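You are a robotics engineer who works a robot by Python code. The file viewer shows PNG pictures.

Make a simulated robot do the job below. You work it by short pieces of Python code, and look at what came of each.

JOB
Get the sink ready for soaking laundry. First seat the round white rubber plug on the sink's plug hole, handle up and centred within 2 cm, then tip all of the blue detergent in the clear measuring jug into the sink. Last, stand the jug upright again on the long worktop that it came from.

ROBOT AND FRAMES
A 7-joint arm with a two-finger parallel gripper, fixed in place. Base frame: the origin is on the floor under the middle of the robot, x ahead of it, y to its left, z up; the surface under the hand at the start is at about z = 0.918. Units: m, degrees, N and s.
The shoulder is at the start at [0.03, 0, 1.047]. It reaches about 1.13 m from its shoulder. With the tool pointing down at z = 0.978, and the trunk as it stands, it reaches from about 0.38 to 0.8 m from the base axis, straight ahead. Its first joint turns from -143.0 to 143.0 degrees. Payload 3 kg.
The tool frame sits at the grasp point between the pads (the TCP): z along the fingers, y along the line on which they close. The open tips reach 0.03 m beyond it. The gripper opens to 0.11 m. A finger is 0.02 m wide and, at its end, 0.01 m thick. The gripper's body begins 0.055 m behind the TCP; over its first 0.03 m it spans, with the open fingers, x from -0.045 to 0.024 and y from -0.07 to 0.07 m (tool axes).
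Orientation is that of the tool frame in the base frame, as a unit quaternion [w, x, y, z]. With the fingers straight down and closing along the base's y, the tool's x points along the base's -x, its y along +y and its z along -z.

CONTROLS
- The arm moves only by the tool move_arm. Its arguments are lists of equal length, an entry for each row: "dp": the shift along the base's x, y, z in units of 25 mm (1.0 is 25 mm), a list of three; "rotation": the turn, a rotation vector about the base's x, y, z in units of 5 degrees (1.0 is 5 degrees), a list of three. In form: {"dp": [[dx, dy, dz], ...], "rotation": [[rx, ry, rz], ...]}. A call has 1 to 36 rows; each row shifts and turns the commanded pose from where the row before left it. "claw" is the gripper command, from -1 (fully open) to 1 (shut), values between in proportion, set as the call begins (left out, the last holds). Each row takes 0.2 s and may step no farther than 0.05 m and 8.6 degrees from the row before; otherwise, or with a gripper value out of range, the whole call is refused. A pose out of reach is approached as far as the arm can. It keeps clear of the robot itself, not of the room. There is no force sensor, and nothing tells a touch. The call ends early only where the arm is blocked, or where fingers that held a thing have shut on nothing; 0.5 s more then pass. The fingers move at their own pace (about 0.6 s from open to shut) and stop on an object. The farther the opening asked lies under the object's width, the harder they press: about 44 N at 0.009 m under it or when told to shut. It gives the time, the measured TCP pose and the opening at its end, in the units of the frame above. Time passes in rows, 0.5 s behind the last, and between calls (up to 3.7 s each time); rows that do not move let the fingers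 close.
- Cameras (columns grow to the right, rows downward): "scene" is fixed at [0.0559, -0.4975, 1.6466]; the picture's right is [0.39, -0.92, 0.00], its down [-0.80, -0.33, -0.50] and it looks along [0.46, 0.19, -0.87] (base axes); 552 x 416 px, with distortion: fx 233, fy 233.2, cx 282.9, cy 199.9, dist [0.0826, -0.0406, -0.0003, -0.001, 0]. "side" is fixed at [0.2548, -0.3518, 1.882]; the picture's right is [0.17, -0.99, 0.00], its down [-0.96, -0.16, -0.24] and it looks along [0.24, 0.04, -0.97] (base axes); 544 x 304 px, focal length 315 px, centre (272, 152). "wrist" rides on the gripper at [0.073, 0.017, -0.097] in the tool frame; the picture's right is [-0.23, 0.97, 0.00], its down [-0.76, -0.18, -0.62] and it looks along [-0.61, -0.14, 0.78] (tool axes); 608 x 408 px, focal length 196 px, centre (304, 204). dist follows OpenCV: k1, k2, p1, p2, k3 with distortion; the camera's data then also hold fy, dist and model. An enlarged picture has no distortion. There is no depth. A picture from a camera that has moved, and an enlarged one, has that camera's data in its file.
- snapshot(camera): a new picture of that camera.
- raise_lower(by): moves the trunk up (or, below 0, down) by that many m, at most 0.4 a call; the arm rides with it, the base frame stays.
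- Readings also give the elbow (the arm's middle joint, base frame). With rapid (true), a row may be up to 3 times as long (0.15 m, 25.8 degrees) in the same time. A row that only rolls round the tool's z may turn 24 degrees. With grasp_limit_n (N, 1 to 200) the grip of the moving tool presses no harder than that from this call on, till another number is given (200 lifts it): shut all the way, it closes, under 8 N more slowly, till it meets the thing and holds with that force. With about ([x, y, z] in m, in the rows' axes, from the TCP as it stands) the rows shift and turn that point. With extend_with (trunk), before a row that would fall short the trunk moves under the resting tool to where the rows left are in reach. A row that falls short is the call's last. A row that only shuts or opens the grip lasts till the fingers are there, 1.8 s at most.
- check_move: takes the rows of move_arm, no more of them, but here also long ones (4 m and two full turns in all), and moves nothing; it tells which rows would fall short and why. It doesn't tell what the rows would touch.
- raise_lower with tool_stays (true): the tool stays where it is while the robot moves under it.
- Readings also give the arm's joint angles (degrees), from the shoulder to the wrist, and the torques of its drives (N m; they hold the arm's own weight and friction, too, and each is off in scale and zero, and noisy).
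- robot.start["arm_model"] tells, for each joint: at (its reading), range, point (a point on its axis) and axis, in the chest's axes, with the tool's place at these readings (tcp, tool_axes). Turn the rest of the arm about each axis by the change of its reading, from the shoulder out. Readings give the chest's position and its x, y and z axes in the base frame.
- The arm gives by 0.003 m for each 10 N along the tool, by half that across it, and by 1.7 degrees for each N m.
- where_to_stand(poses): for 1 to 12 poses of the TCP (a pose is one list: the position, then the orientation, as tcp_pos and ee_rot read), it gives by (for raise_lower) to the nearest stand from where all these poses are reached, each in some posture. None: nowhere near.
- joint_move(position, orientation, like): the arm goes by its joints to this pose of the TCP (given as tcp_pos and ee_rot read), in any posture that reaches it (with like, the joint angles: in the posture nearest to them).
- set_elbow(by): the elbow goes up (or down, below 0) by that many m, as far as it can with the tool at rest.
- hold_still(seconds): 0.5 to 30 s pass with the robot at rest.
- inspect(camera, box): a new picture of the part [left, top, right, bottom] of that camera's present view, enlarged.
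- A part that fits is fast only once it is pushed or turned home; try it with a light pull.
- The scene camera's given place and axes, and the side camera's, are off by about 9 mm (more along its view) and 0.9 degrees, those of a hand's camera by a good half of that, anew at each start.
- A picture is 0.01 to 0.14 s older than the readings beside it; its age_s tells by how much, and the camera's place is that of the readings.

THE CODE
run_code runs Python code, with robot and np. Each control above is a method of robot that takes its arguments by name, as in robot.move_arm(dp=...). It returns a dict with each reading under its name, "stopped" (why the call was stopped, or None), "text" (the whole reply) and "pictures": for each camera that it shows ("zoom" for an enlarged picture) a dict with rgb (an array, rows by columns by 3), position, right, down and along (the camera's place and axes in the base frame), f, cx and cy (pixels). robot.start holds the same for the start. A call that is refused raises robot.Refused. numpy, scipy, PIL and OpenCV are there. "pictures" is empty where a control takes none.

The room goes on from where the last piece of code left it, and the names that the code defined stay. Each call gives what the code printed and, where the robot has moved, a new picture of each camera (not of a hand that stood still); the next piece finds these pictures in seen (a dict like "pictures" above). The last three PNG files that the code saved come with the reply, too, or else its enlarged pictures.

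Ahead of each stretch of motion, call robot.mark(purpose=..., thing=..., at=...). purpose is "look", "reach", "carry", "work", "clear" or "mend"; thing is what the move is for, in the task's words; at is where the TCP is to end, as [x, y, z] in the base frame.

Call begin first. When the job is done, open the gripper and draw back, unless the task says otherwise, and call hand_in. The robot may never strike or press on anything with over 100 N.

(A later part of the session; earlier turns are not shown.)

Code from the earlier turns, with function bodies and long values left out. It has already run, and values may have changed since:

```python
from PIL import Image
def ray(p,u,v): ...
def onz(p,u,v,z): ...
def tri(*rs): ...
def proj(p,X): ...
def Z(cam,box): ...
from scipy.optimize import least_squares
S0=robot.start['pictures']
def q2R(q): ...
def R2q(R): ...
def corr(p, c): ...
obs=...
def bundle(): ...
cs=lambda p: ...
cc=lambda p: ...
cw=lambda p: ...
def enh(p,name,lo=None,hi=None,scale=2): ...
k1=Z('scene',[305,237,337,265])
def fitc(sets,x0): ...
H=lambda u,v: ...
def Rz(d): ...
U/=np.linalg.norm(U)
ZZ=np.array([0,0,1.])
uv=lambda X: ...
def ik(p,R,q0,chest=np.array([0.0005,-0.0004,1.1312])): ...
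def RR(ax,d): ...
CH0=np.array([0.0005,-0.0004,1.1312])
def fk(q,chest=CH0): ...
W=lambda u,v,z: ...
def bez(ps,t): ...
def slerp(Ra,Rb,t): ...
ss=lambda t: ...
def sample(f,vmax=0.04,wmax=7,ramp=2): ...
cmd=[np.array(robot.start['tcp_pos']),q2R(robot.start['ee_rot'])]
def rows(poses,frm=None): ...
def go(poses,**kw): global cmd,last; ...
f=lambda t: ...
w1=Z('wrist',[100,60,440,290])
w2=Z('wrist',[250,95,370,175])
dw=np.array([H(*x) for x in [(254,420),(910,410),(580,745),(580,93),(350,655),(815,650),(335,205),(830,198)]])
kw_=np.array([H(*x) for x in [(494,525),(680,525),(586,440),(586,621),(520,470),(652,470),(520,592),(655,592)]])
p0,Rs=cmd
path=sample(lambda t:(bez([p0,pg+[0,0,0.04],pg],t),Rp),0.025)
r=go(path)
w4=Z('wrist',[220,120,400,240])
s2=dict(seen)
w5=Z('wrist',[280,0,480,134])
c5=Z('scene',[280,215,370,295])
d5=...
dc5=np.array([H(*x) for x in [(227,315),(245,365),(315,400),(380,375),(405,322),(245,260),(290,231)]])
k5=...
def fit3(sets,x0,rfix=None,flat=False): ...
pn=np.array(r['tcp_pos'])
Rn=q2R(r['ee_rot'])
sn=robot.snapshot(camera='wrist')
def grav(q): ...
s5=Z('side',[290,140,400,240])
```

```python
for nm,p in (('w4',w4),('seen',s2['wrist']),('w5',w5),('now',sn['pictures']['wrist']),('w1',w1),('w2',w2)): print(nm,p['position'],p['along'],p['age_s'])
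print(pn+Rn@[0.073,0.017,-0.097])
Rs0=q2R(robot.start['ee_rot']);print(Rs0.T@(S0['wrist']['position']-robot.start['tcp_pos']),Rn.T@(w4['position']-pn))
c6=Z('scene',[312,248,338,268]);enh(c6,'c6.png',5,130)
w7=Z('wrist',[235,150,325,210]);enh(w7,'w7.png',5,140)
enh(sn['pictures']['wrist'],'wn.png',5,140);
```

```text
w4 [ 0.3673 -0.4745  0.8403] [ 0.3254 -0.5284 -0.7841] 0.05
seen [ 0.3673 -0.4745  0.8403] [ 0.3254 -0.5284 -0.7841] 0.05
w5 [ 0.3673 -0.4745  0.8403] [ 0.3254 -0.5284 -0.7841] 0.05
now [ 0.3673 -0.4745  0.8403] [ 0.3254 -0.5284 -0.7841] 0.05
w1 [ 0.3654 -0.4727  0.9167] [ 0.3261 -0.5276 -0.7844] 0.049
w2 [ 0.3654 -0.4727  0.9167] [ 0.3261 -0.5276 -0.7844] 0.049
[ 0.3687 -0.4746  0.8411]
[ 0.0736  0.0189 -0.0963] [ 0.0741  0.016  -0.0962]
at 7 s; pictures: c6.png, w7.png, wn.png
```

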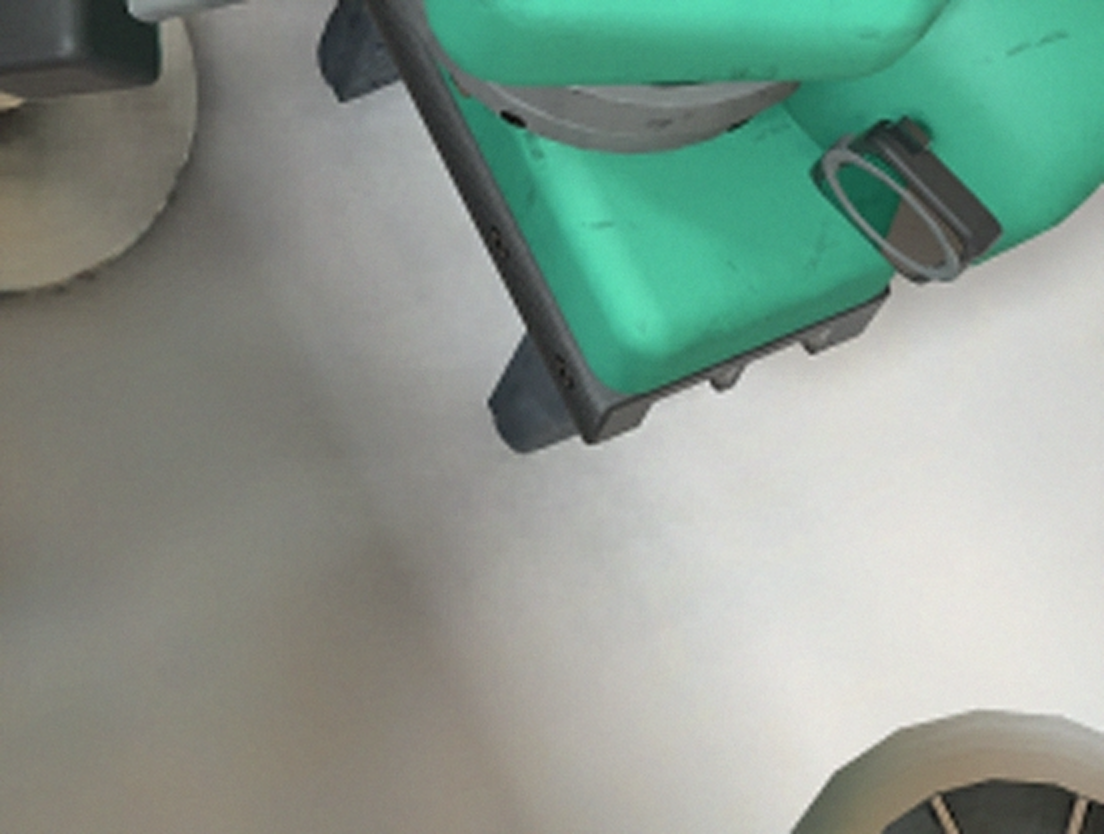

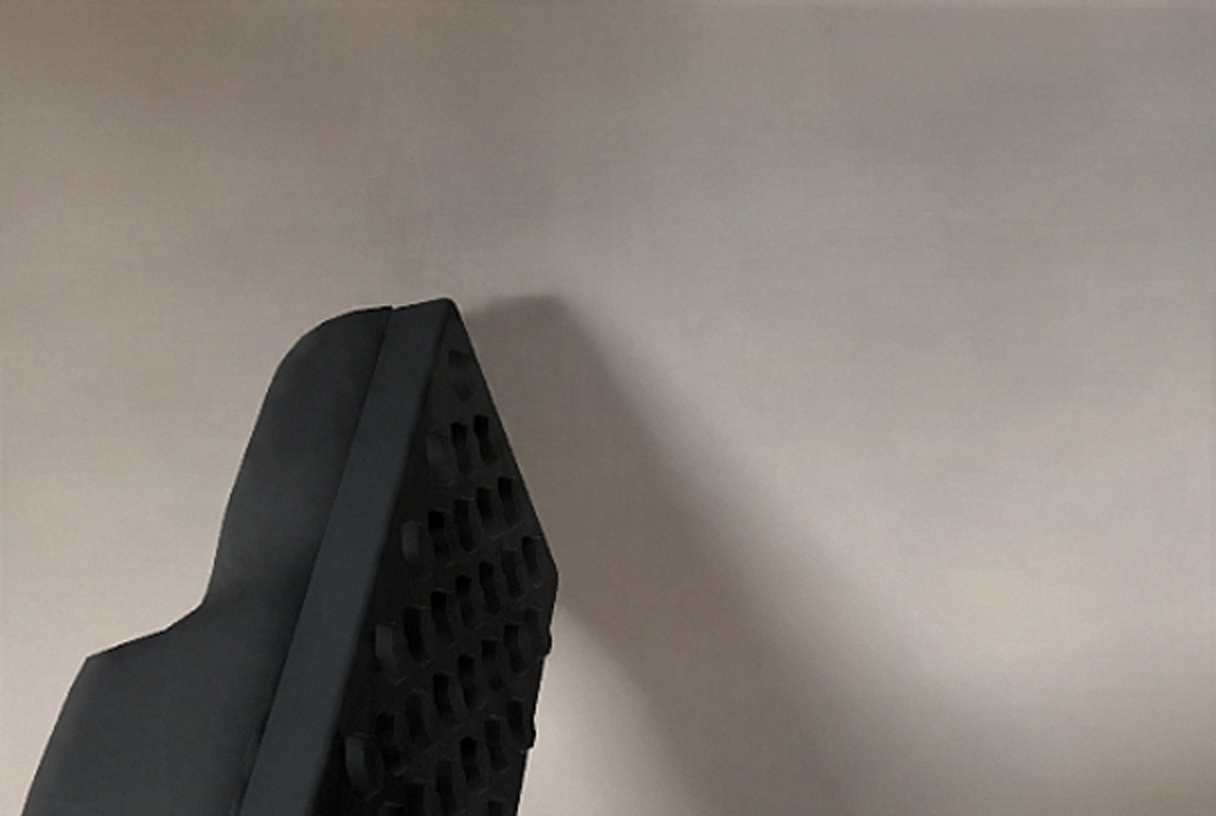

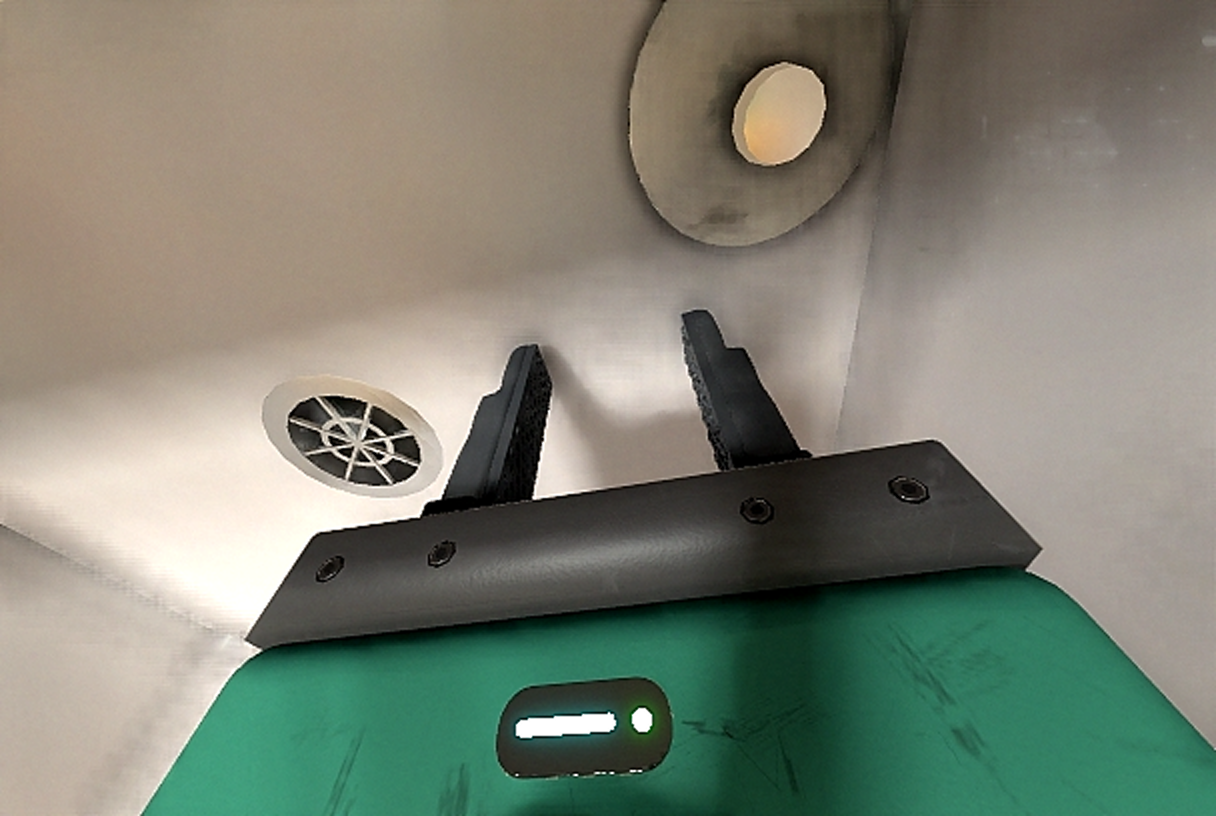

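```python
print('knob top',fit3([(cw(w5),k5)],[0.405,-0.46,0.726,0.0094],0.0094,True))
k5b=np.array([H(*x) for x in [(683,188),(622,208),(567,259),(532,327),(524,397),(539,455),(575,492),(627,503)]])
kwb=np.array([H(*x) for x in [(484,497),(492,457),(516,426),(548,411),(585,405),(625,413),(663,440),(684,478),(685,515)]])
for nm,pp,pts,c in (('top new',w5,k5,[0.4051,-0.4603]),('low new',w5,k5b,[0.4051,-0.4603]),('top old',w2,kw_,[0.4096,-0.5417]),('low old',w2,kwb,[0.4096,-0.5417])):
  for z in (0.712,0.718,0.724,0.73):
    X=np.array([onz(cw(pp),u,v,z) for u,v in pts]);so=least_squares(lambda x:np.hypot(*(X[:,:2]-x[:2]).T)-x[2],c+[.01]);print(nm,z,(so.x[:2]-c)*1000,so.x[2]*1000)
print('shadow line',[uv(onz(cw(w7),*H(*x),0.702)) for x in [(562,297),(650,400),(760,520)]])
print('shadow line far',[uv(onz(cw(w7),*H(*x),0.702)) for x in [(557,600),(620,665)]])
print('tip corners',[uv(onz(cw(w7),*H(*x),0.7135)) for x in [(450,298),(558,575)]])
print('rim shadow',[uv(onz(cw(w1),*x,0.702)) for x in [(0,183),(150,143),(300,102)]])
for z in (0.705,0.71,0.715,0.72):
    X=np.array([onz(cw(w2),*H(*x),z) for x in [(716,510),(720,550),(708,590),(680,620),(640,630)]])
    Y=np.array([onz(cc(k1),*H(*x),z) for x in [(600,306),(635,318),(655,345),(660,375)]])
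    for XX in (X,Y):
        so=least_squares(lambda x:np.hypot(*(XX[:,:2]-x[:2]).T)-0.0094,[0.412,-0.544]);print(z,uv(np.array([*(so.x-[0.4096,-0.5417]),0]))*1000)
print('rear screw',Rn.T@(tri(ray(cc(c5),*H(825,127)),ray(cs(s5),*H(640,235)))[0]-pn))
print('rear corner',Rn.T@(tri(ray(cc(c5),*H(862,262)),ray(cs(s5),*H(675,320)))[0]-pn))
print('ring',Rn.T@(tri(ray(cc(c5),*H(720,392)),ray(cs(s5),*H(605,411)))[0]-pn))
print('body corner',Rn.T@(tri(ray(cc(c5),*H(570,461)),ray(cs(s5),*H(505,446)))[0]-pn))
print('cam box px',proj(cc(c5),[pn+Rn@[0.073,0.017,-0.097]])*2)
for z in (0.84,0.85,0.86,0.87): print(z,[Rn.T@(onz(cc(c5),*H(*x),z)-pn) for x in [(301,242),(300,305),(330,316),(388,312)]])
for px in [(82,100),(160,273),(260,530),(390,820)]: print('front rim',uv(onz(cc(c5),*H(*px),0.944)))
for px in [(330,200),(480,85),(600,5)]: print('left rim',uv(onz(cs(s5),*H(*px),0.944)))
print('front foot',uv(onz(cw({**w1,'f':196.1,'cx':304,'cy':204}),0,33,0.703)),uv(onz(cw({**w1,'f':196.1,'cx':304,'cy':204}),82,0,0.703)))
```

```text
knob top (array([ 0.4057, -0.4602,  0.7267,  0.0094,  0.    , -0.    ]), np.float64(0.8397277313244216))
top new 0.712 [5.1736 2.4556] 10.594134188154744
top new 0.718 [3.3094 1.4905] 10.108294741916884
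top new 0.724 [1.4452 0.5254] 9.622455290677301
top new 0.73 [-0.4191 -0.4397] 9.136615840852516
low new 0.712 [2.775  1.2538] 11.077123234463262
low new 0.718 [1.0208 0.3439] 10.569133788608974
low new 0.724 [-0.7335 -0.5661] 10.061144818044339
low new 0.73 [-2.4877 -1.4761] 9.553155872420367
top old 0.712 [ 3.7459 -5.0004] 9.998377736075012
top old 0.718 [ 2.4252 -2.9849] 9.708895593516331
top old 0.724 [ 1.1044 -0.9693] 9.419413337593719
top old 0.73 [-0.2163  1.0462] 9.129931138571319
low old 0.712 [ 1.8406 -2.6338] 10.924531162935855
low old 0.718 [ 0.5751 -0.6868] 10.608233248881906
low old 0.724 [-0.6905  1.2602] 10.29193426568978
low old 0.73 [-1.9561  3.2072] 9.975638692682459
shadow line [array([-0.1133,  0.6705,  0.702 ]), array([-0.1102,  0.6785,  0.702 ]), array([-0.1059,  0.6885,  0.702 ])]
shadow line far [array([-0.1204,  0.6916,  0.702 ]), array([-0.1179,  0.6976,  0.702 ])]
tip corners [array([-0.116 ,  0.6635,  0.7135]), array([-0.1159,  0.6825,  0.7135])]
rim shadow [array([-0.3445,  0.6477,  0.702 ]), array([-0.2262,  0.6453,  0.702 ]), array([-0.1246,  0.6427,  0.702 ])]
0.705 [ 3.8202 12.185   0.    ]
0.705 [ 4.4544 12.0558  0.    ]
0.71 [3.8933 9.9617 0.    ]
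0.71 [ 3.2834 10.5054  0.    ]
0.715 [3.9672 7.7392 0.    ]
0.715 [2.1123 8.9551 0.    ]
0.72 [4.042  5.5176 0.    ]
0.72 [0.9413 7.4049 0.    ]
rear screw [-0.0865 -0.0054 -0.1472]
rear corner [-0.0747 -0.0507 -0.1443]
ring [-0.0199 -0.068  -0.1228]
body corner [ 0.0198 -0.0579 -0.0607]
cam box px [[349.5845 287.4715]]
0.84 [array([ 0.0816,  0.0388, -0.0959]), array([ 0.0913,  0.0181, -0.0959]), array([ 0.0834,  0.0108, -0.0959]), array([ 0.0643,  0.0047, -0.0959])]
0.85 [array([ 0.0839,  0.0357, -0.1059]), array([ 0.0935,  0.0153, -0.1059]), array([ 0.0856,  0.008 , -0.1059]), array([ 0.0668,  0.002 , -0.1059])]
0.86 [array([ 0.0862,  0.0325, -0.1159]), array([ 0.0956,  0.0124, -0.1159]), array([ 0.0879,  0.0052, -0.1159]), array([ 0.0693, -0.0008, -0.1159])]
0.87 [array([ 0.0885,  0.0294, -0.1259]), array([ 0.0978,  0.0095, -0.1259]), array([ 0.0901,  0.0024, -0.1259]), array([ 0.0718, -0.0035, -0.1259])]
front rim [-0.0134  0.5201  0.944 ]
front rim [-0.0746  0.521   0.944 ]
front rim [-0.1561  0.518   0.944 ]
front rim [-0.2404  0.5192  0.944 ]
left rim [0.0096 0.6231 0.944 ]
left rim [0.0141 0.7201 0.944 ]
left rim [0.0128 0.796  0.944 ]
front foot [-0.3228  0.5294  0.703 ] [-0.2371  0.5289  0.703 ]
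at 7 s; pictures: none, as the robot has not moved
```

```python
import itertools
def box(xs,ys,zs): return list(itertools.product(xs,ys,zs))
HP=dict(body=np.array(box([-0.045,0.024],[-0.065,0.065],[-0.055,-0.10])),
 cam=np.array([[0.084,0.039,-0.096],[0.094,0.015,-0.10],[0.098,0.01,-0.125],[0.088,0.035,-0.125],[0.07,0.02,-0.085],[0.085,0,-0.1]]),
 rear=np.array(box([-0.10],[-0.02,0.01],[-0.085,-0.15])+box([-0.08],[-0.055],[-0.085,-0.15])+[(-0.02,-0.072,-0.12)]))
def wallclear(X):
    u,v,z=uv(X);k=np.clip((z-0.70)/0.244,0,1)
    d=min(0.002+0.009*k-u,v-(0.529-0.01*k),u+0.46,0.86-v)
    if z>0.945: return np.hypot(max(d,0),z-0.945)
    return min(d,z-0.702)
def segd(X,A,B):
    t=np.clip((X-A)@(B-A)/((B-A)@(B-A)),0,1);return np.linalg.norm(X-A-t*(B-A))
TAP=[W(-0.298,0.737,1.10),W(-0.30,0.762,1.15),W(-0.30,0.93,1.14),W(-0.30,0.943,0.95)]
def tapclear(X): return min(segd(X,A,B) for A,B in zip(TAP[:-1],TAP[1:]))-0.025
def cabclear(X):
    u,v,z=uv(X);return np.linalg.norm([max(0,u-0.155),max(0,(0.69 if u<-0.19 and z>1.4 else 0.73)-v),max(0,1.39-z)])
def report(path,q0,chest=CH0,every=1):
    q=np.array(q0,float)
    for i,(p,R) in enumerate(path):
        q,e=ik(p,R,q,chest);pts=fk(q,chest)[2][5:]
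        if i%every and i!=len(path)-1: continue
        hp={k:[p+R@x for x in v] for k,v in HP.items()};allh=sum(hp.values(),[])
        print(i,uv(p).round(3),{k:int(1000*min(map(wallclear,v))) for k,v in hp.items()},'arm rim',int(1000*(min(map(wallclear,pts))-0.055)),'tap',int(1000*min(min(map(tapclear,pts))-0.055,min(map(tapclear,allh)))),'cab',int(1000*min(min(map(cabclear,pts))-0.055,min(map(cabclear,allh)))),q.round(0),round(e,1))
    return q
def frame(x,z):
    z=z/np.linalg.norm(z);x=x-z*(x@z);x/=np.linalg.norm(x);return np.stack([x,np.cross(z,x),z],1)
th=np.radians(30);zt=U*np.sin(th)-ZZ*np.cos(th);Rg=frame(U.copy(),zt)
K=np.array([0.4051,-0.4603,0.7245]);pg=K-0.021*zt;pre=pg-0.04*zt
p0,Rs=cmd
path=sample(lambda t:(bez([p0,W(-0.10,0.675,0.80),W(-0.10,0.625,0.81),pre],t),slerp(Rs,Rg,np.clip((t-0.08)/0.8,0,1))),0.03,8)
print(robot.check_move(**rows(path))['text'])
q=report(path,r['joint angles'])
q=report([(pg,Rg)],q)
D=np.array([0.3328,-0.6622,0.7225]);pd=D-0.021*zt
pth2=sample(lambda t:(bez([pg,pg+W(-0.02,0,0.04),pd+[0,0,0.04],pd],t),Rg),0.03)
report(pth2,q)
print(robot.check_move(**rows(path+[(pg,Rg)]+pth2))['text'])
```

```text
every row is in reach
0 [-0.089  0.672  0.751] {'body': 30, 'cam': 52, 'rear': 86} arm rim 43 tap 167 cab 262 [ 31.  30.  17.   9.   1.  17. -20.] 0.0
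1 [-0.091  0.671  0.76 ] {'body': 32, 'cam': 54, 'rear': 85} arm rim 47 tap 158 cab 258 [ 31.  30.  17.   9.   1.  18. -17.] 0.0
2 [-0.093  0.669  0.768] {'body': 34, 'cam': 52, 'rear': 84} arm rim 55 tap 144 cab 253 [ 32.  30.  17.   9.   3.  20. -11.] 0.0
3 [-0.094  0.666  0.776] {'body': 37, 'cam': 49, 'rear': 85} arm rim 62 tap 132 cab 248 [33. 30. 17.  8.  4. 21. -6.] 0.0
4 [-0.095  0.662  0.782] {'body': 41, 'cam': 47, 'rear': 91} arm rim 69 tap 120 cab 245 [34. 30. 17.  8.  6. 22.  0.] 0.0
5 [-0.095  0.657  0.788] {'body': 46, 'cam': 45, 'rear': 99} arm rim 75 tap 110 cab 243 [35. 30. 17.  8.  8. 23.  6.] 0.0
6 [-0.095  0.652  0.791] {'body': 52, 'cam': 45, 'rear': 110} arm rim 81 tap 102 cab 243 [36. 30. 17.  8. 10. 24. 11.] 0.0
7 [-0.094  0.647  0.794] {'body': 58, 'cam': 46, 'rear': 97} arm rim 86 tap 96 cab 244 [37. 30. 17.  8. 12. 24. 17.] 0.0
8 [-0.092  0.641  0.795] {'body': 56, 'cam': 47, 'rear': 83} arm rim 79 tap 92 cab 246 [38. 29. 18.  9. 14. 24. 22.] 0.0
9 [-0.09   0.635  0.796] {'body': 48, 'cam': 49, 'rear': 68} arm rim 72 tap 91 cab 250 [39. 29. 18.  9. 16. 24. 27.] 0.0
10 [-0.087  0.63   0.795] {'body': 41, 'cam': 52, 'rear': 55} arm rim 64 tap 93 cab 255 [40. 29. 18. 10. 18. 23. 32.] 0.0
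11 [-0.083  0.625  0.792] {'body': 36, 'cam': 53, 'rear': 41} arm rim 55 tap 98 cab 261 [41. 29. 18. 11. 20. 23. 37.] 0.0
12 [-0.079  0.62   0.789] {'body': 31, 'cam': 54, 'rear': 29} arm rim 46 tap 105 cab 266 [42. 28. 18. 12. 23. 22. 41.] 0.0
13 [-0.072  0.615  0.784] {'body': 25, 'cam': 50, 'rear': 21} arm rim 39 tap 115 cab 269 [42. 28. 19. 12. 24. 21. 43.] 0.0
14 [-0.065  0.612  0.777] {'body': 22, 'cam': 43, 'rear': 18} arm rim 36 tap 123 cab 272 [41. 28. 19. 13. 25. 21. 42.] 0.0
0 [-0.045  0.612  0.743] {'body': 20, 'cam': 22, 'rear': 16} arm rim 29 tap 149 cab 288 [39. 30. 19. 12. 29. 20. 41.] 0.0
0 [-0.051  0.613  0.75 ] {'body': 22, 'cam': 28, 'rear': 18} arm rim 33 tap 143 cab 285 [40. 30. 19. 12. 28. 21. 41.] 0.0
1 [-0.067  0.619  0.759] {'body': 28, 'cam': 44, 'rear': 24} arm rim 42 tap 127 cab 282 [41. 30. 18. 11. 27. 22. 42.] 0.0
2 [-0.093  0.631  0.767] {'body': 40, 'cam': 70, 'rear': 36} arm rim 54 tap 103 cab 285 [42. 31. 18.  9. 27. 24. 43.] 0.0
3 [-0.119  0.643  0.771] {'body': 53, 'cam': 96, 'rear': 49} arm rim 64 tap 83 cab 292 [44. 32. 17.  7. 28. 26. 45.] 0.0
4 [-0.145  0.656  0.772] {'body': 66, 'cam': 122, 'rear': 62} arm rim 73 tap 67 cab 300 [47. 34. 16.  4. 30. 28. 47.] 0.0
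5 [-0.171  0.67   0.771] {'body': 79, 'cam': 148, 'rear': 75} arm rim 71 tap 57 cab 309 [51. 36. 15. -0. 33. 31. 51.] 0.0
6 [-0.196  0.683  0.767] {'body': 90, 'cam': 138, 'rear': 88} arm rim 59 tap 54 cab 315 [72. 37.  1. -2. 27. 31. 59.] 2.7
7 [-0.221  0.696  0.76 ] {'body': 82, 'cam': 125, 'rear': 77} arm rim 58 tap 60 cab 318 [74. 37.  1. -2. 26. 30. 58.] 15.9
8 [-0.235  0.704  0.749] {'body': 72, 'cam': 117, 'rear': 63} arm rim 54 tap 68 cab 324 [74. 37.  1. -2. 26. 30. 57.] 24.9
9 [-0.238  0.705  0.741] {'body': 63, 'cam': 115, 'rear': 59} arm rim 50 tap 74 cab 330 [74. 37.  1. -2. 26. 29. 56.] 28.1
would fall short: row 24, 25, 26 (row 24: joint 2 at its end (1 is at the shoulder); short by 0.027 m and 0.0 degrees; no clear posture reaches the last pose from here; it does with the tool turned by [-9.0, -9.0, -8.0] degrees about the base axes; with extend_with the robot looks for a place from which the rows are in reach)
at 7 s; pictures: scene, wrist, side
```

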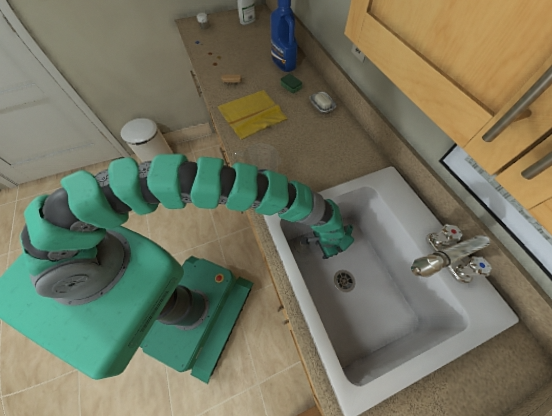

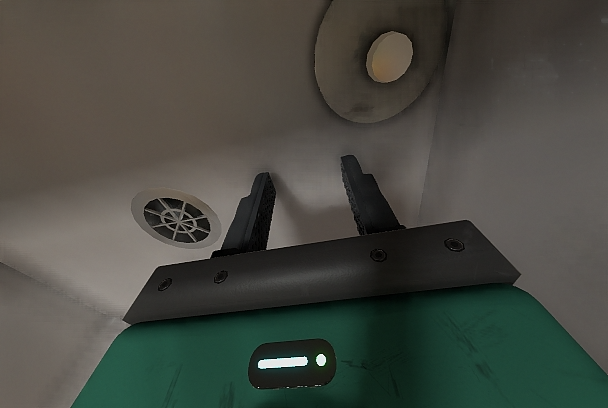

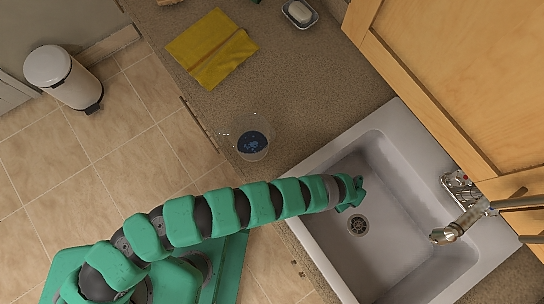

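```python
for yw in (0,-8,-15):
    R_=Rz(yw)@Rg;print('grasp',yw,end=' ');report([(K-0.021*R_[:,2],R_)],q)
for dz in (0,-0.06,-0.12):
  for yw in (0,15,25,35,50):
    R_=Rz(yw)@Rg;print('place',dz,yw,end=' ');report([(D-0.021*R_[:,2],R_)],q,CH0+[0,0,dz])
```

```text
grasp 0 0 [-0.045  0.612  0.743] {'body': 20, 'cam': 22, 'rear': 16} arm rim 29 tap 149 cab 288 [39. 30. 19. 12. 29. 20. 41.] 0.0
grasp -8 0 [-0.045  0.611  0.743] {'body': 9, 'cam': 24, 'rear': 5} arm rim 14 tap 160 cab 289 [40. 29. 19. 14. 32. 18. 43.] 0.0
grasp -15 0 [-0.045  0.609  0.743] {'body': 0, 'cam': 26, 'rear': -4} arm rim 1 tap 170 cab 290 [41. 28. 19. 15. 35. 16. 44.] 0.0
place 0 0 0 [-0.238  0.705  0.741] {'body': 63, 'cam': 115, 'rear': 59} arm rim 50 tap 74 cab 330 [74. 37.  1. -2. 26. 29. 56.] 28.1
place 0 15 0 [-0.238  0.708  0.741] {'body': 63, 'cam': 120, 'rear': 60} arm rim 59 tap 57 cab 316 [73. 37.  1. -2. 22. 31. 45.] 41.9
place 0 25 0 [-0.237  0.71   0.741] {'body': 53, 'cam': 124, 'rear': 62} arm rim 65 tap 47 cab 308 [72. 37.  1. -3. 18. 32. 37.] 49.6
place 0 35 0 [-0.237  0.711  0.741] {'body': 44, 'cam': 127, 'rear': 47} arm rim 70 tap 38 cab 300 [71. 37.  1. -3. 15. 33. 29.] 55.8
place 0 50 0 [-0.235  0.713  0.741] {'body': 36, 'cam': 134, 'rear': 16} arm rim 78 tap 32 cab 290 [68. 37.  0. -3.  9. 33. 17.] 62.1
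place -0.06 0 0 [-0.238  0.705  0.741] {'body': 63, 'cam': 115, 'rear': 59} arm rim 22 tap 77 cab 344 [74. 37.  1. -4. 27. 33. 60.] 18.3
place -0.06 15 0 [-0.238  0.708  0.741] {'body': 63, 'cam': 120, 'rear': 60} arm rim 30 tap 62 cab 332 [73. 37.  1. -5. 23. 34. 48.] 33.4
place -0.06 25 0 [-0.237  0.71   0.741] {'body': 53, 'cam': 124, 'rear': 62} arm rim 33 tap 52 cab 324 [72. 37.  1. -5. 19. 35. 40.] 41.8
place -0.06 35 0 [-0.237  0.711  0.741] {'body': 44, 'cam': 127, 'rear': 47} arm rim 35 tap 44 cab 317 [71. 37.  1. -5. 16. 36. 32.] 48.7
place -0.06 50 0 [-0.235  0.713  0.741] {'body': 36, 'cam': 134, 'rear': 16} arm rim 37 tap 37 cab 307 [69. 37.  1. -6.  9. 37. 18.] 55.6
place -0.12 0 0 [-0.238  0.705  0.741] {'body': 63, 'cam': 115, 'rear': 59} arm rim -3 tap 80 cab 354 [75. 36.  1. -6. 27. 36. 63.] 12.1
place -0.12 15 0 [-0.238  0.708  0.741] {'body': 63, 'cam': 120, 'rear': 60} arm rim 2 tap 65 cab 343 [73. 36.  1. -6. 23. 37. 51.] 28.0
place -0.12 25 0 [-0.237  0.71   0.741] {'body': 53, 'cam': 124, 'rear': 62} arm rim 5 tap 56 cab 335 [72. 36.  1. -6. 20. 38. 42.] 36.9
place -0.12 35 0 [-0.237  0.711  0.741] {'body': 44, 'cam': 127, 'rear': 47} arm rim 8 tap 47 cab 327 [71. 36.  1. -6. 16. 39. 33.] 44.2
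place -0.12 50 0 [-0.235  0.713  0.741] {'body': 36, 'cam': 134, 'rear': 16} arm rim 13 tap 41 cab 317 [69. 36.  1. -6. 10. 39. 19.] 51.2
at 7 s; pictures: none, as the robot has not moved
```

```python
for yw in (0,5,10,15):
    R_=Rz(yw)@Rg;print('grasp',yw,end=' ');report([(K-0.021*R_[:,2],R_)],q)
for dz in (0,0.04):
  for yw in (-15,-22,-28,-35,-45):
    R_=Rz(yw)@Rg;print('place',dz,yw,end=' ');report([(D-0.021*R_[:,2],R_)],q,CH0+[0,0,dz])
for tilt in (24,27):
    t_=np.radians(tilt);Rt=frame(U.copy(),U*np.sin(t_)-ZZ*np.cos(t_))
    R_=Rz(3)@Rt;print('grasp',tilt,end=' ');report([(K-0.021*R_[:,2],R_)],q)
    for yw in (-20,-28,-35):
        R_=Rz(yw)@Rt;print('place',tilt,yw,end=' ');report([(D-0.021*R_[:,2],R_)],q)
```

```text
grasp 0 0 [-0.045  0.612  0.743] {'body': 20, 'cam': 22, 'rear': 16} arm rim 29 tap 149 cab 288 [39. 30. 19. 12. 29. 20. 41.] 0.0
grasp 5 0 [-0.045  0.613  0.743] {'body': 24, 'cam': 21, 'rear': 24} arm rim 38 tap 144 cab 289 [39. 31. 18. 11. 28. 22. 39.] 0.0
grasp 10 0 [-0.045  0.614  0.743] {'body': 26, 'cam': 20, 'rear': 33} arm rim 48 tap 139 cab 290 [38. 31. 18. 10. 27. 23. 37.] 0.0
grasp 15 0 [-0.045  0.615  0.743] {'body': 29, 'cam': 19, 'rear': 41} arm rim 54 tap 136 cab 292 [38. 32. 17.  9. 26. 25. 35.] 0.0
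place 0 -15 0 [-0.238  0.702  0.741] {'body': 63, 'cam': 113, 'rear': 62} arm rim 40 tap 89 cab 343 [75. 37.  1. -1. 30. 27. 67.] 12.4
place 0 -22 0 [-0.238  0.701  0.741] {'body': 63, 'cam': 113, 'rear': 62} arm rim 34 tap 95 cab 349 [75. 37.  1. -1. 31. 26. 72.] 4.6
place 0 -28 0 [-0.237  0.7    0.741] {'body': 63, 'cam': 113, 'rear': 60} arm rim 30 tap 99 cab 352 [65. 37.  8. -0. 36. 26. 72.] 0.0
place 0 -35 0 [-0.237  0.699  0.741] {'body': 63, 'cam': 114, 'rear': 47} arm rim 28 tap 105 cab 353 [55. 37. 15.  1. 41. 25. 73.] 0.0
place 0 -45 0 [-0.235  0.698  0.741] {'body': 63, 'cam': 117, 'rear': 33} arm rim 22 tap 114 cab 342 [51. 35. 17.  5. 43. 21. 74.] 0.0
place 0.04 -15 0 [-0.238  0.702  0.741] {'body': 63, 'cam': 113, 'rear': 62} arm rim 48 tap 88 cab 334 [75. 37.  1.  1. 30. 25. 64.] 21.8
place 0.04 -22 0 [-0.238  0.701  0.741] {'body': 63, 'cam': 113, 'rear': 62} arm rim 41 tap 95 cab 341 [75. 37.  1.  1. 32. 24. 68.] 14.6
place 0.04 -28 0 [-0.237  0.7    0.741] {'body': 63, 'cam': 113, 'rear': 60} arm rim 35 tap 100 cab 345 [75. 37.  1.  1. 33. 23. 72.] 8.3
place 0.04 -35 0 [-0.237  0.699  0.741] {'body': 63, 'cam': 114, 'rear': 47} arm rim 29 tap 106 cab 349 [75. 37.  1.  2. 34. 22. 77.] 0.8
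place 0.04 -45 0 [-0.235  0.698  0.741] {'body': 63, 'cam': 117, 'rear': 33} arm rim 21 tap 115 cab 348 [54. 37. 15.  3. 46. 21. 76.] 0.0
grasp 24 0 [-0.043  0.613  0.744] {'body': 22, 'cam': 5, 'rear': 21} arm rim 38 tap 157 cab 277 [37. 29. 19. 13. 23. 19. 43.] 0.0
place 24 -20 0 [-0.236  0.702  0.742] {'body': 71, 'cam': 108, 'rear': 76} arm rim 46 tap 74 cab 334 [74. 37.  1. -1. 25. 26. 74.] 2.0
place 24 -28 0 [-0.235  0.701  0.742] {'body': 71, 'cam': 106, 'rear': 66} arm rim 47 tap 80 cab 337 [58. 37. 12. -0. 33. 26. 75.] 0.0
place 24 -35 0 [-0.235  0.7    0.742] {'body': 71, 'cam': 106, 'rear': 55} arm rim 46 tap 86 cab 337 [52. 36. 15.  1. 35. 24. 77.] 0.0
grasp 27 0 [-0.044  0.613  0.743] {'body': 23, 'cam': 13, 'rear': 21} arm rim 37 tap 152 cab 282 [38. 30. 18. 12. 26. 20. 41.] 0.0
place 27 -20 0 [-0.237  0.702  0.741] {'body': 67, 'cam': 110, 'rear': 69} arm rim 43 tap 84 cab 341 [74. 37.  1. -1. 28. 26. 72.] 4.3
place 27 -28 0 [-0.236  0.701  0.741] {'body': 67, 'cam': 110, 'rear': 63} arm rim 39 tap 89 cab 344 [61. 37. 10. -0. 35. 26. 74.] 0.0
place 27 -35 0 [-0.236  0.7    0.741] {'body': 67, 'cam': 110, 'rear': 51} arm rim 37 tap 95 cab 345 [54. 36. 15.  1. 38. 24. 75.] 0.0
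at 7 s; pictures: none, as the robot has not moved
```

```python
t_=np.radians(29);Rt=frame(U.copy(),U*np.sin(t_)-ZZ*np.cos(t_));Rg=Rz(7)@Rt;zt=Rg[:,2]
pg=K-0.021*zt;pre=pg-0.035*zt
p0,Rs=cmd
path=sample(lambda t:(bez([p0,W(-0.10,0.675,0.79),W(-0.095,0.625,0.80),pre],t),slerp(Rs,Rg,np.clip((t-0.08)/0.8,0,1))),0.03,8)
robot.mark(purpose='mend',thing='round white rubber plug',at=pg.tolist())
r=go(path,claw=-0.42)
w8=Z('wrist',[215,85,395,205]);enh(w8,'w8.png',5,140);print(w8['position'],cmd[0]+cmd[1]@[0.073,0.017,-0.097])
```

```text
stopped None t 10.2 tcp [0.3895, -0.4806, 0.7753] err [0.0013 0.001  0.0018] rot err [-0.2   0.06  0.19] w 0.078
 q [29.3, 30.2, 25.0, 9.1, 22.8, 24.7, 38.4] tau [-1.75, -22.78, -0.89, -2.85, 0.82, 0.31, -0.06] chest [0.0003, -0.0004, 1.1313]
[ 0.4128 -0.4767  0.8966] [ 0.412  -0.479   0.8937]
at 10 s; pictures: scene, wrist, side, w8.png
```

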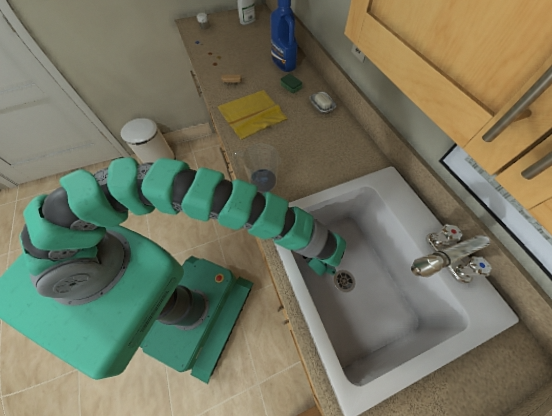

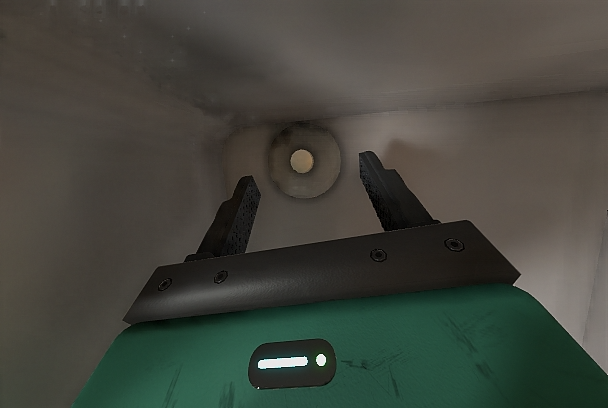

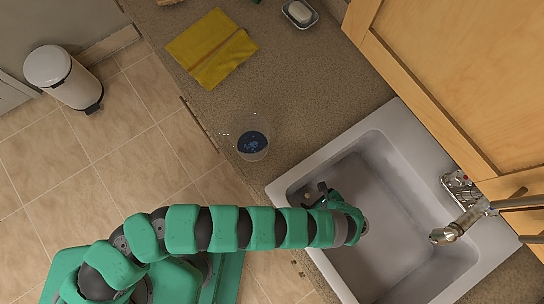

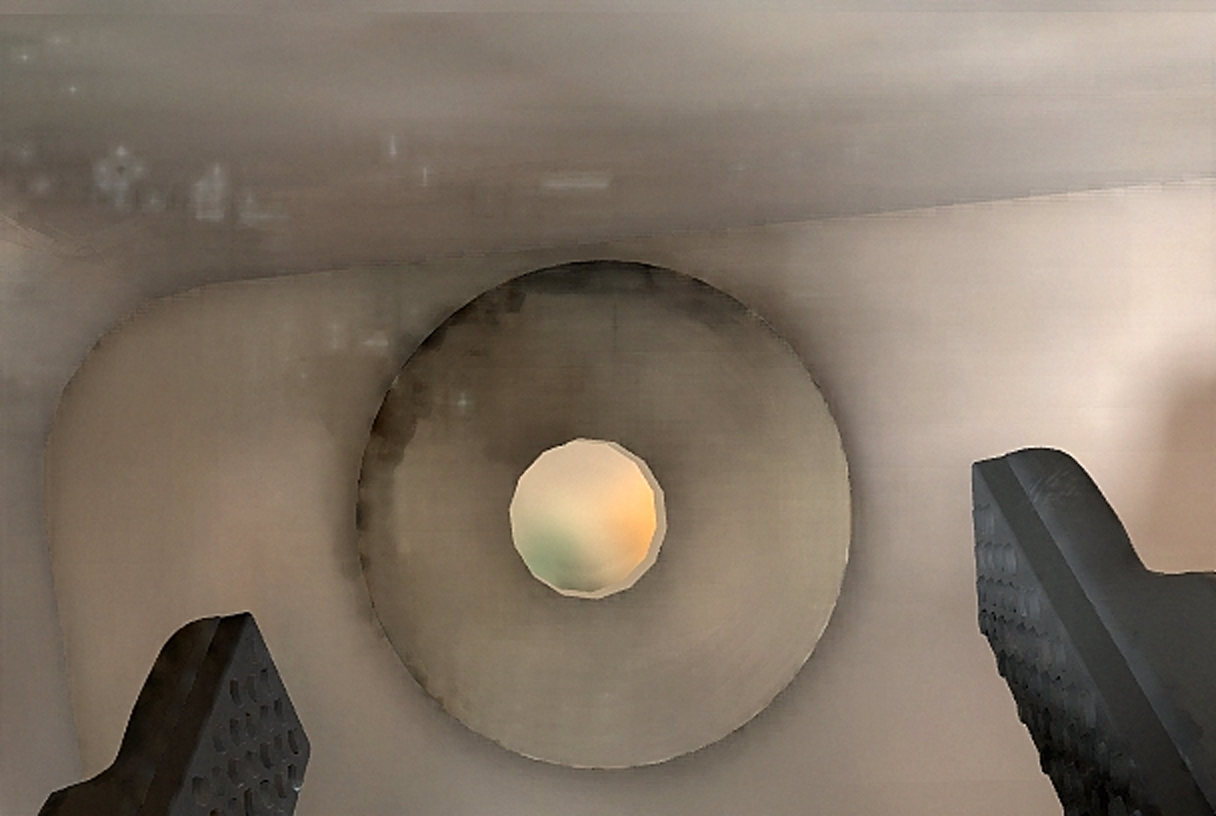

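```python
d8=np.array([H(*x) for x in [(357,515),(851,505),(605,260),(605,769),(430,335),(778,330),(432,697),(780,692)]])
print(fit3([(cw(w8),d8)],[0.405,-0.46,0.705,0.036],0.0357,True))
Kt=tri(ray(cw(w8),*H(583,516)),ray(cw(w5),*H(680,357)));print(Kt)
X=onz(cw(w8),*H(583,516),0.728);print(X)
pn=np.array(r['tcp_pos']);Rn=q2R(r['ee_rot'])
def intool(p,px,zt_,pn,Rn):
    o,d=ray(p,*px);o=Rn.T@(o-pn);d=Rn.T@d;return o+d*(zt_-o[2])/d[2]
print(intool(cw(w8),H(248,613),0.03,pn,Rn),intool(cw(w8),H(310,748),0.03,pn,Rn),intool(cw(w8),H(972,464),0.03,pn,Rn),intool(cw(w8),H(978,625),0.03,pn,Rn))
print('knob head in tool',Rn.T@(X-[0,0,0.0035]-pn))
```

```text
(array([ 0.3991, -0.4577,  0.7036,  0.0357,  0.    ,  0.    ]), np.float64(0.5576485340909408))
(array([ 0.4004, -0.4616,  0.7429]), [np.float64(0.001203143720192143), np.float64(0.0012031437201921737)])
[ 0.3995 -0.4584  0.728 ]
[ 0.005  -0.0425  0.03  ] [-0.0142 -0.0422  0.03  ] [0.0055 0.0379 0.03  ] [-0.014   0.0375  0.03  ]
knob head in tool [-0.0038 -0.0059  0.0559]
at 10 s; pictures: none, as the robot has not moved
```

```python
p0,Rs=cmd;pg=p0+Rg@[0.0003,-0.0032,0.0345]
path=sample(lambda t:(p0+(pg-p0)*t,Rg),0.015)
r=go(path)
w9=Z('wrist',[215,95,395,215]);enh(w9,'w9.png',5,140);print(w9['position'],cmd[0]+cmd[1]@[0.073,0.017,-0.097])
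s9=Z('side',[285,175,345,215]);enh(s9,'s9.png',5,140);
```

```text
stopped None t 11.5 tcp [0.3967, -0.4656, 0.7453] err [0.0004 0.0007 0.0019] rot err [-0.18 -0.05  0.28] w 0.078
 q [29.3, 31.2, 23.9, 9.6, 26.2, 23.6, 37.1] tau [-2.15, -23.6, 0.02, -4.03, 0.66, 0.5, -0.03] chest [0.0004, -0.0005, 1.1312]
[ 0.4202 -0.4641  0.8641] [ 0.4201 -0.4637  0.8637]
at 12 s; pictures: scene, wrist, side, w9.png, s9.png
```

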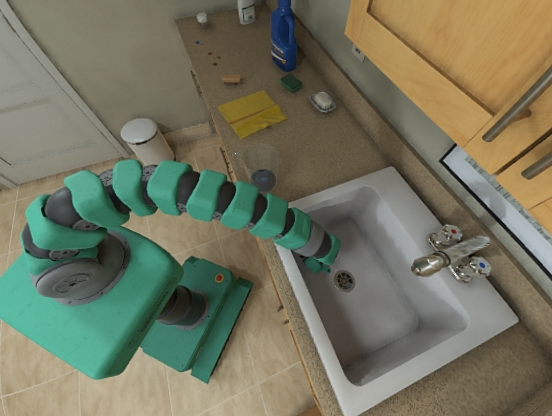

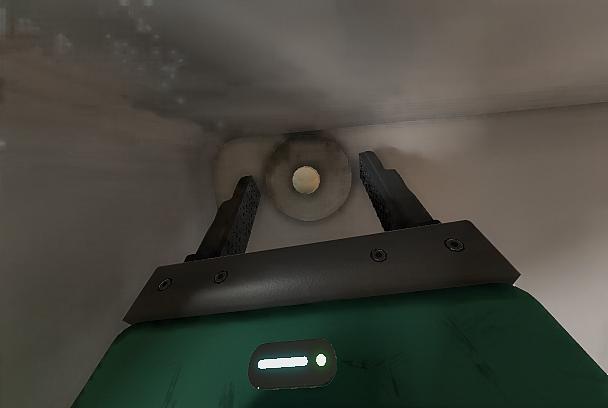

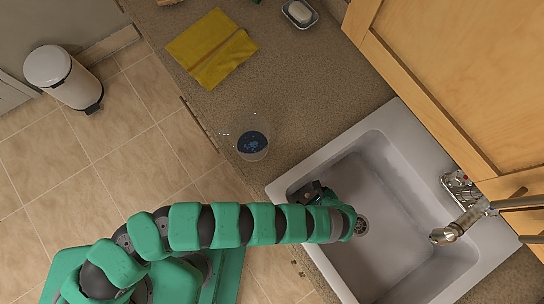

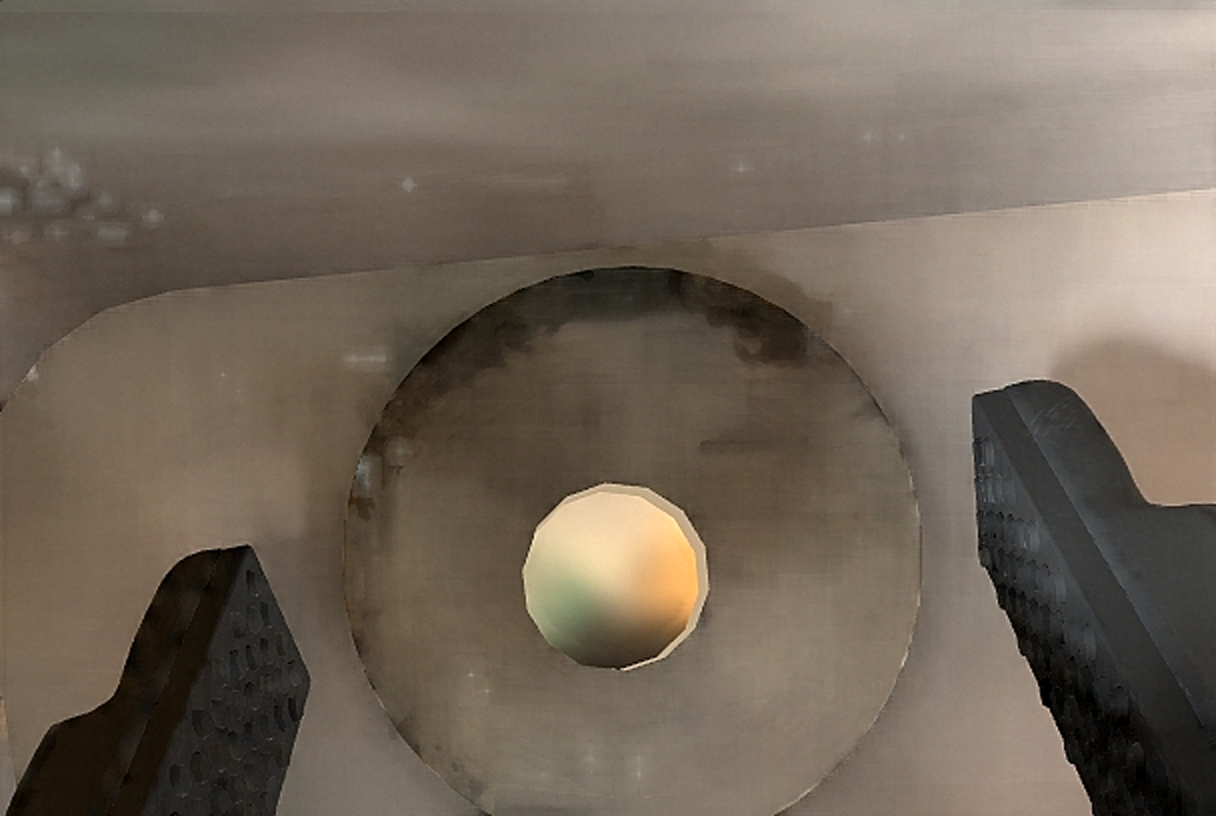

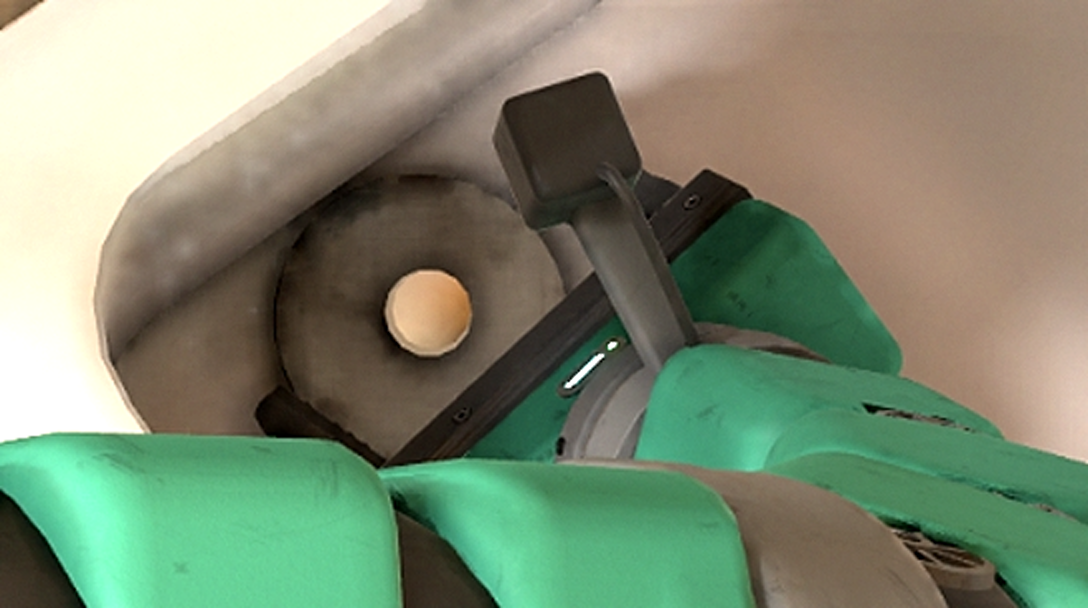

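```python
p0,Rs=cmd;pg=p0+[0,0,-0.0025]+0.001*U
r=go([(pg,Rg)]*5,claw=1,grasp_limit_n=20)
w10=Z('wrist',[215,110,395,230]);enh(w10,'w10.png',5,140);
```

```text
stopped None t 13.0 tcp [0.3963, -0.4659, 0.7419] err [-0.0007 -0.0003  0.001 ] rot err [-0.13  0.09  0.32] w 0.0541
 q [29.4, 31.3, 23.8, 9.6, 26.4, 23.5, 37.0] tau [-1.74, -23.19, -0.8, -3.49, 0.95, 0.43, 0.04] chest [0.0003, -0.0005, 1.1312]
at 13 s; pictures: scene, wrist, side, w10.png
```

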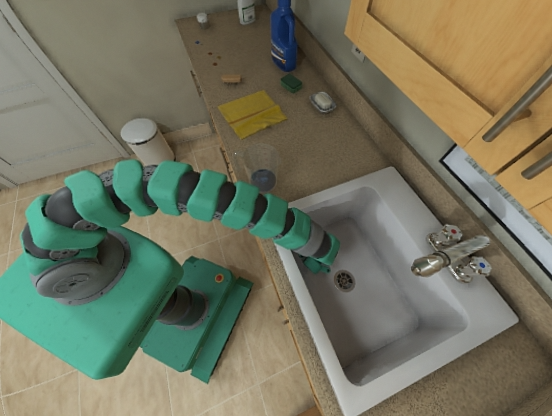

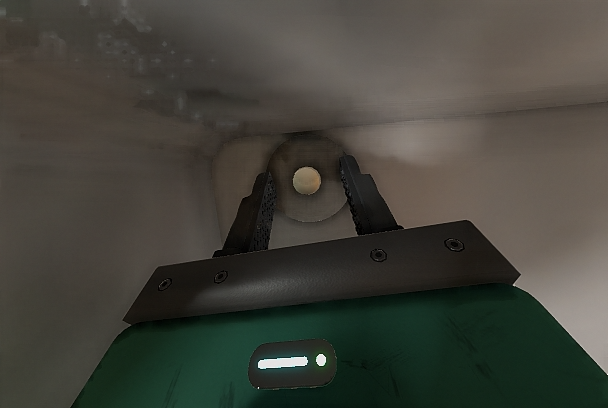

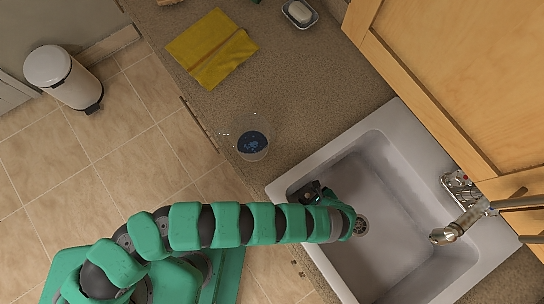

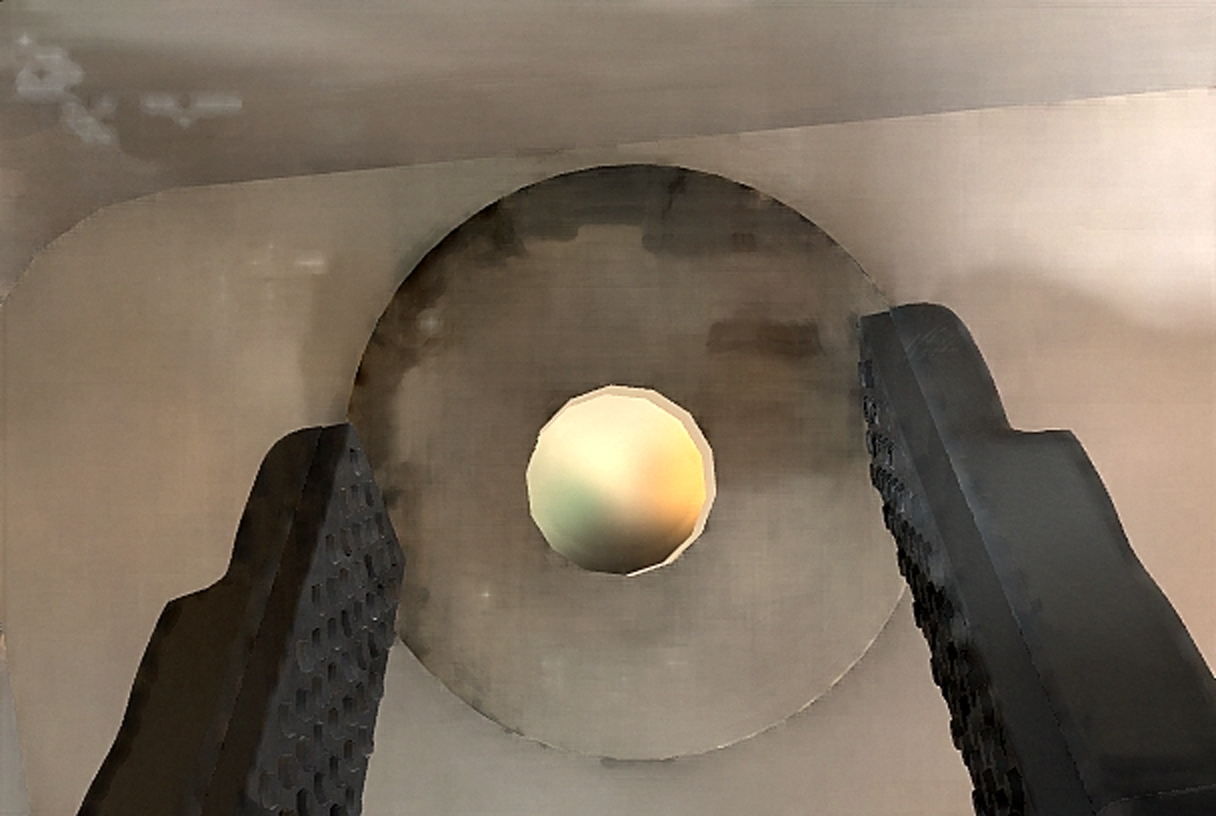

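```python
p0,Rs=cmd
off=Rg.T@(np.array([0.4035,-0.4580,0.7245])-p0);print(off)
K0=p0+Rg@off
Rd=Rz(-36)@Rt
robot.mark(purpose='carry',thing='round white rubber plug',at=(D-Rd@off).tolist())
dirn=(D-K0)*[1,1,0];L=np.linalg.norm(dirn);dirn/=L
def f(t):
    Kp=K0+dirn*0.085*t+ZZ*0.005*ss((t-0.55)/0.45)
    return (Kp-Rg@off,Rg)
r=go(sample(f,0.014))
w11=Z('wrist',[215,110,395,230]);enh(w11,'w11.png',5,140);
c11=Z('scene',[295,225,345,270]);enh(c11,'c11.png',5,140);
```

```text
[0.0008 0.0004 0.0192]
stopped None t 15.8 tcp [0.3701, -0.5465, 0.749] err [ 0.0009 -0.0006  0.0031] rot err [-0.19 -0.09  0.43] w 0.0
 q [47.2, 33.2, 14.5, 5.3, 27.3, 27.0, 42.0] tau [-1.85, -28.55, -0.47, -4.04, 1.06, 0.46, -0.04] chest [0.0002, -0.0002, 1.1277]
at 16 s; pictures: scene, wrist, side, w11.png, c11.png
```

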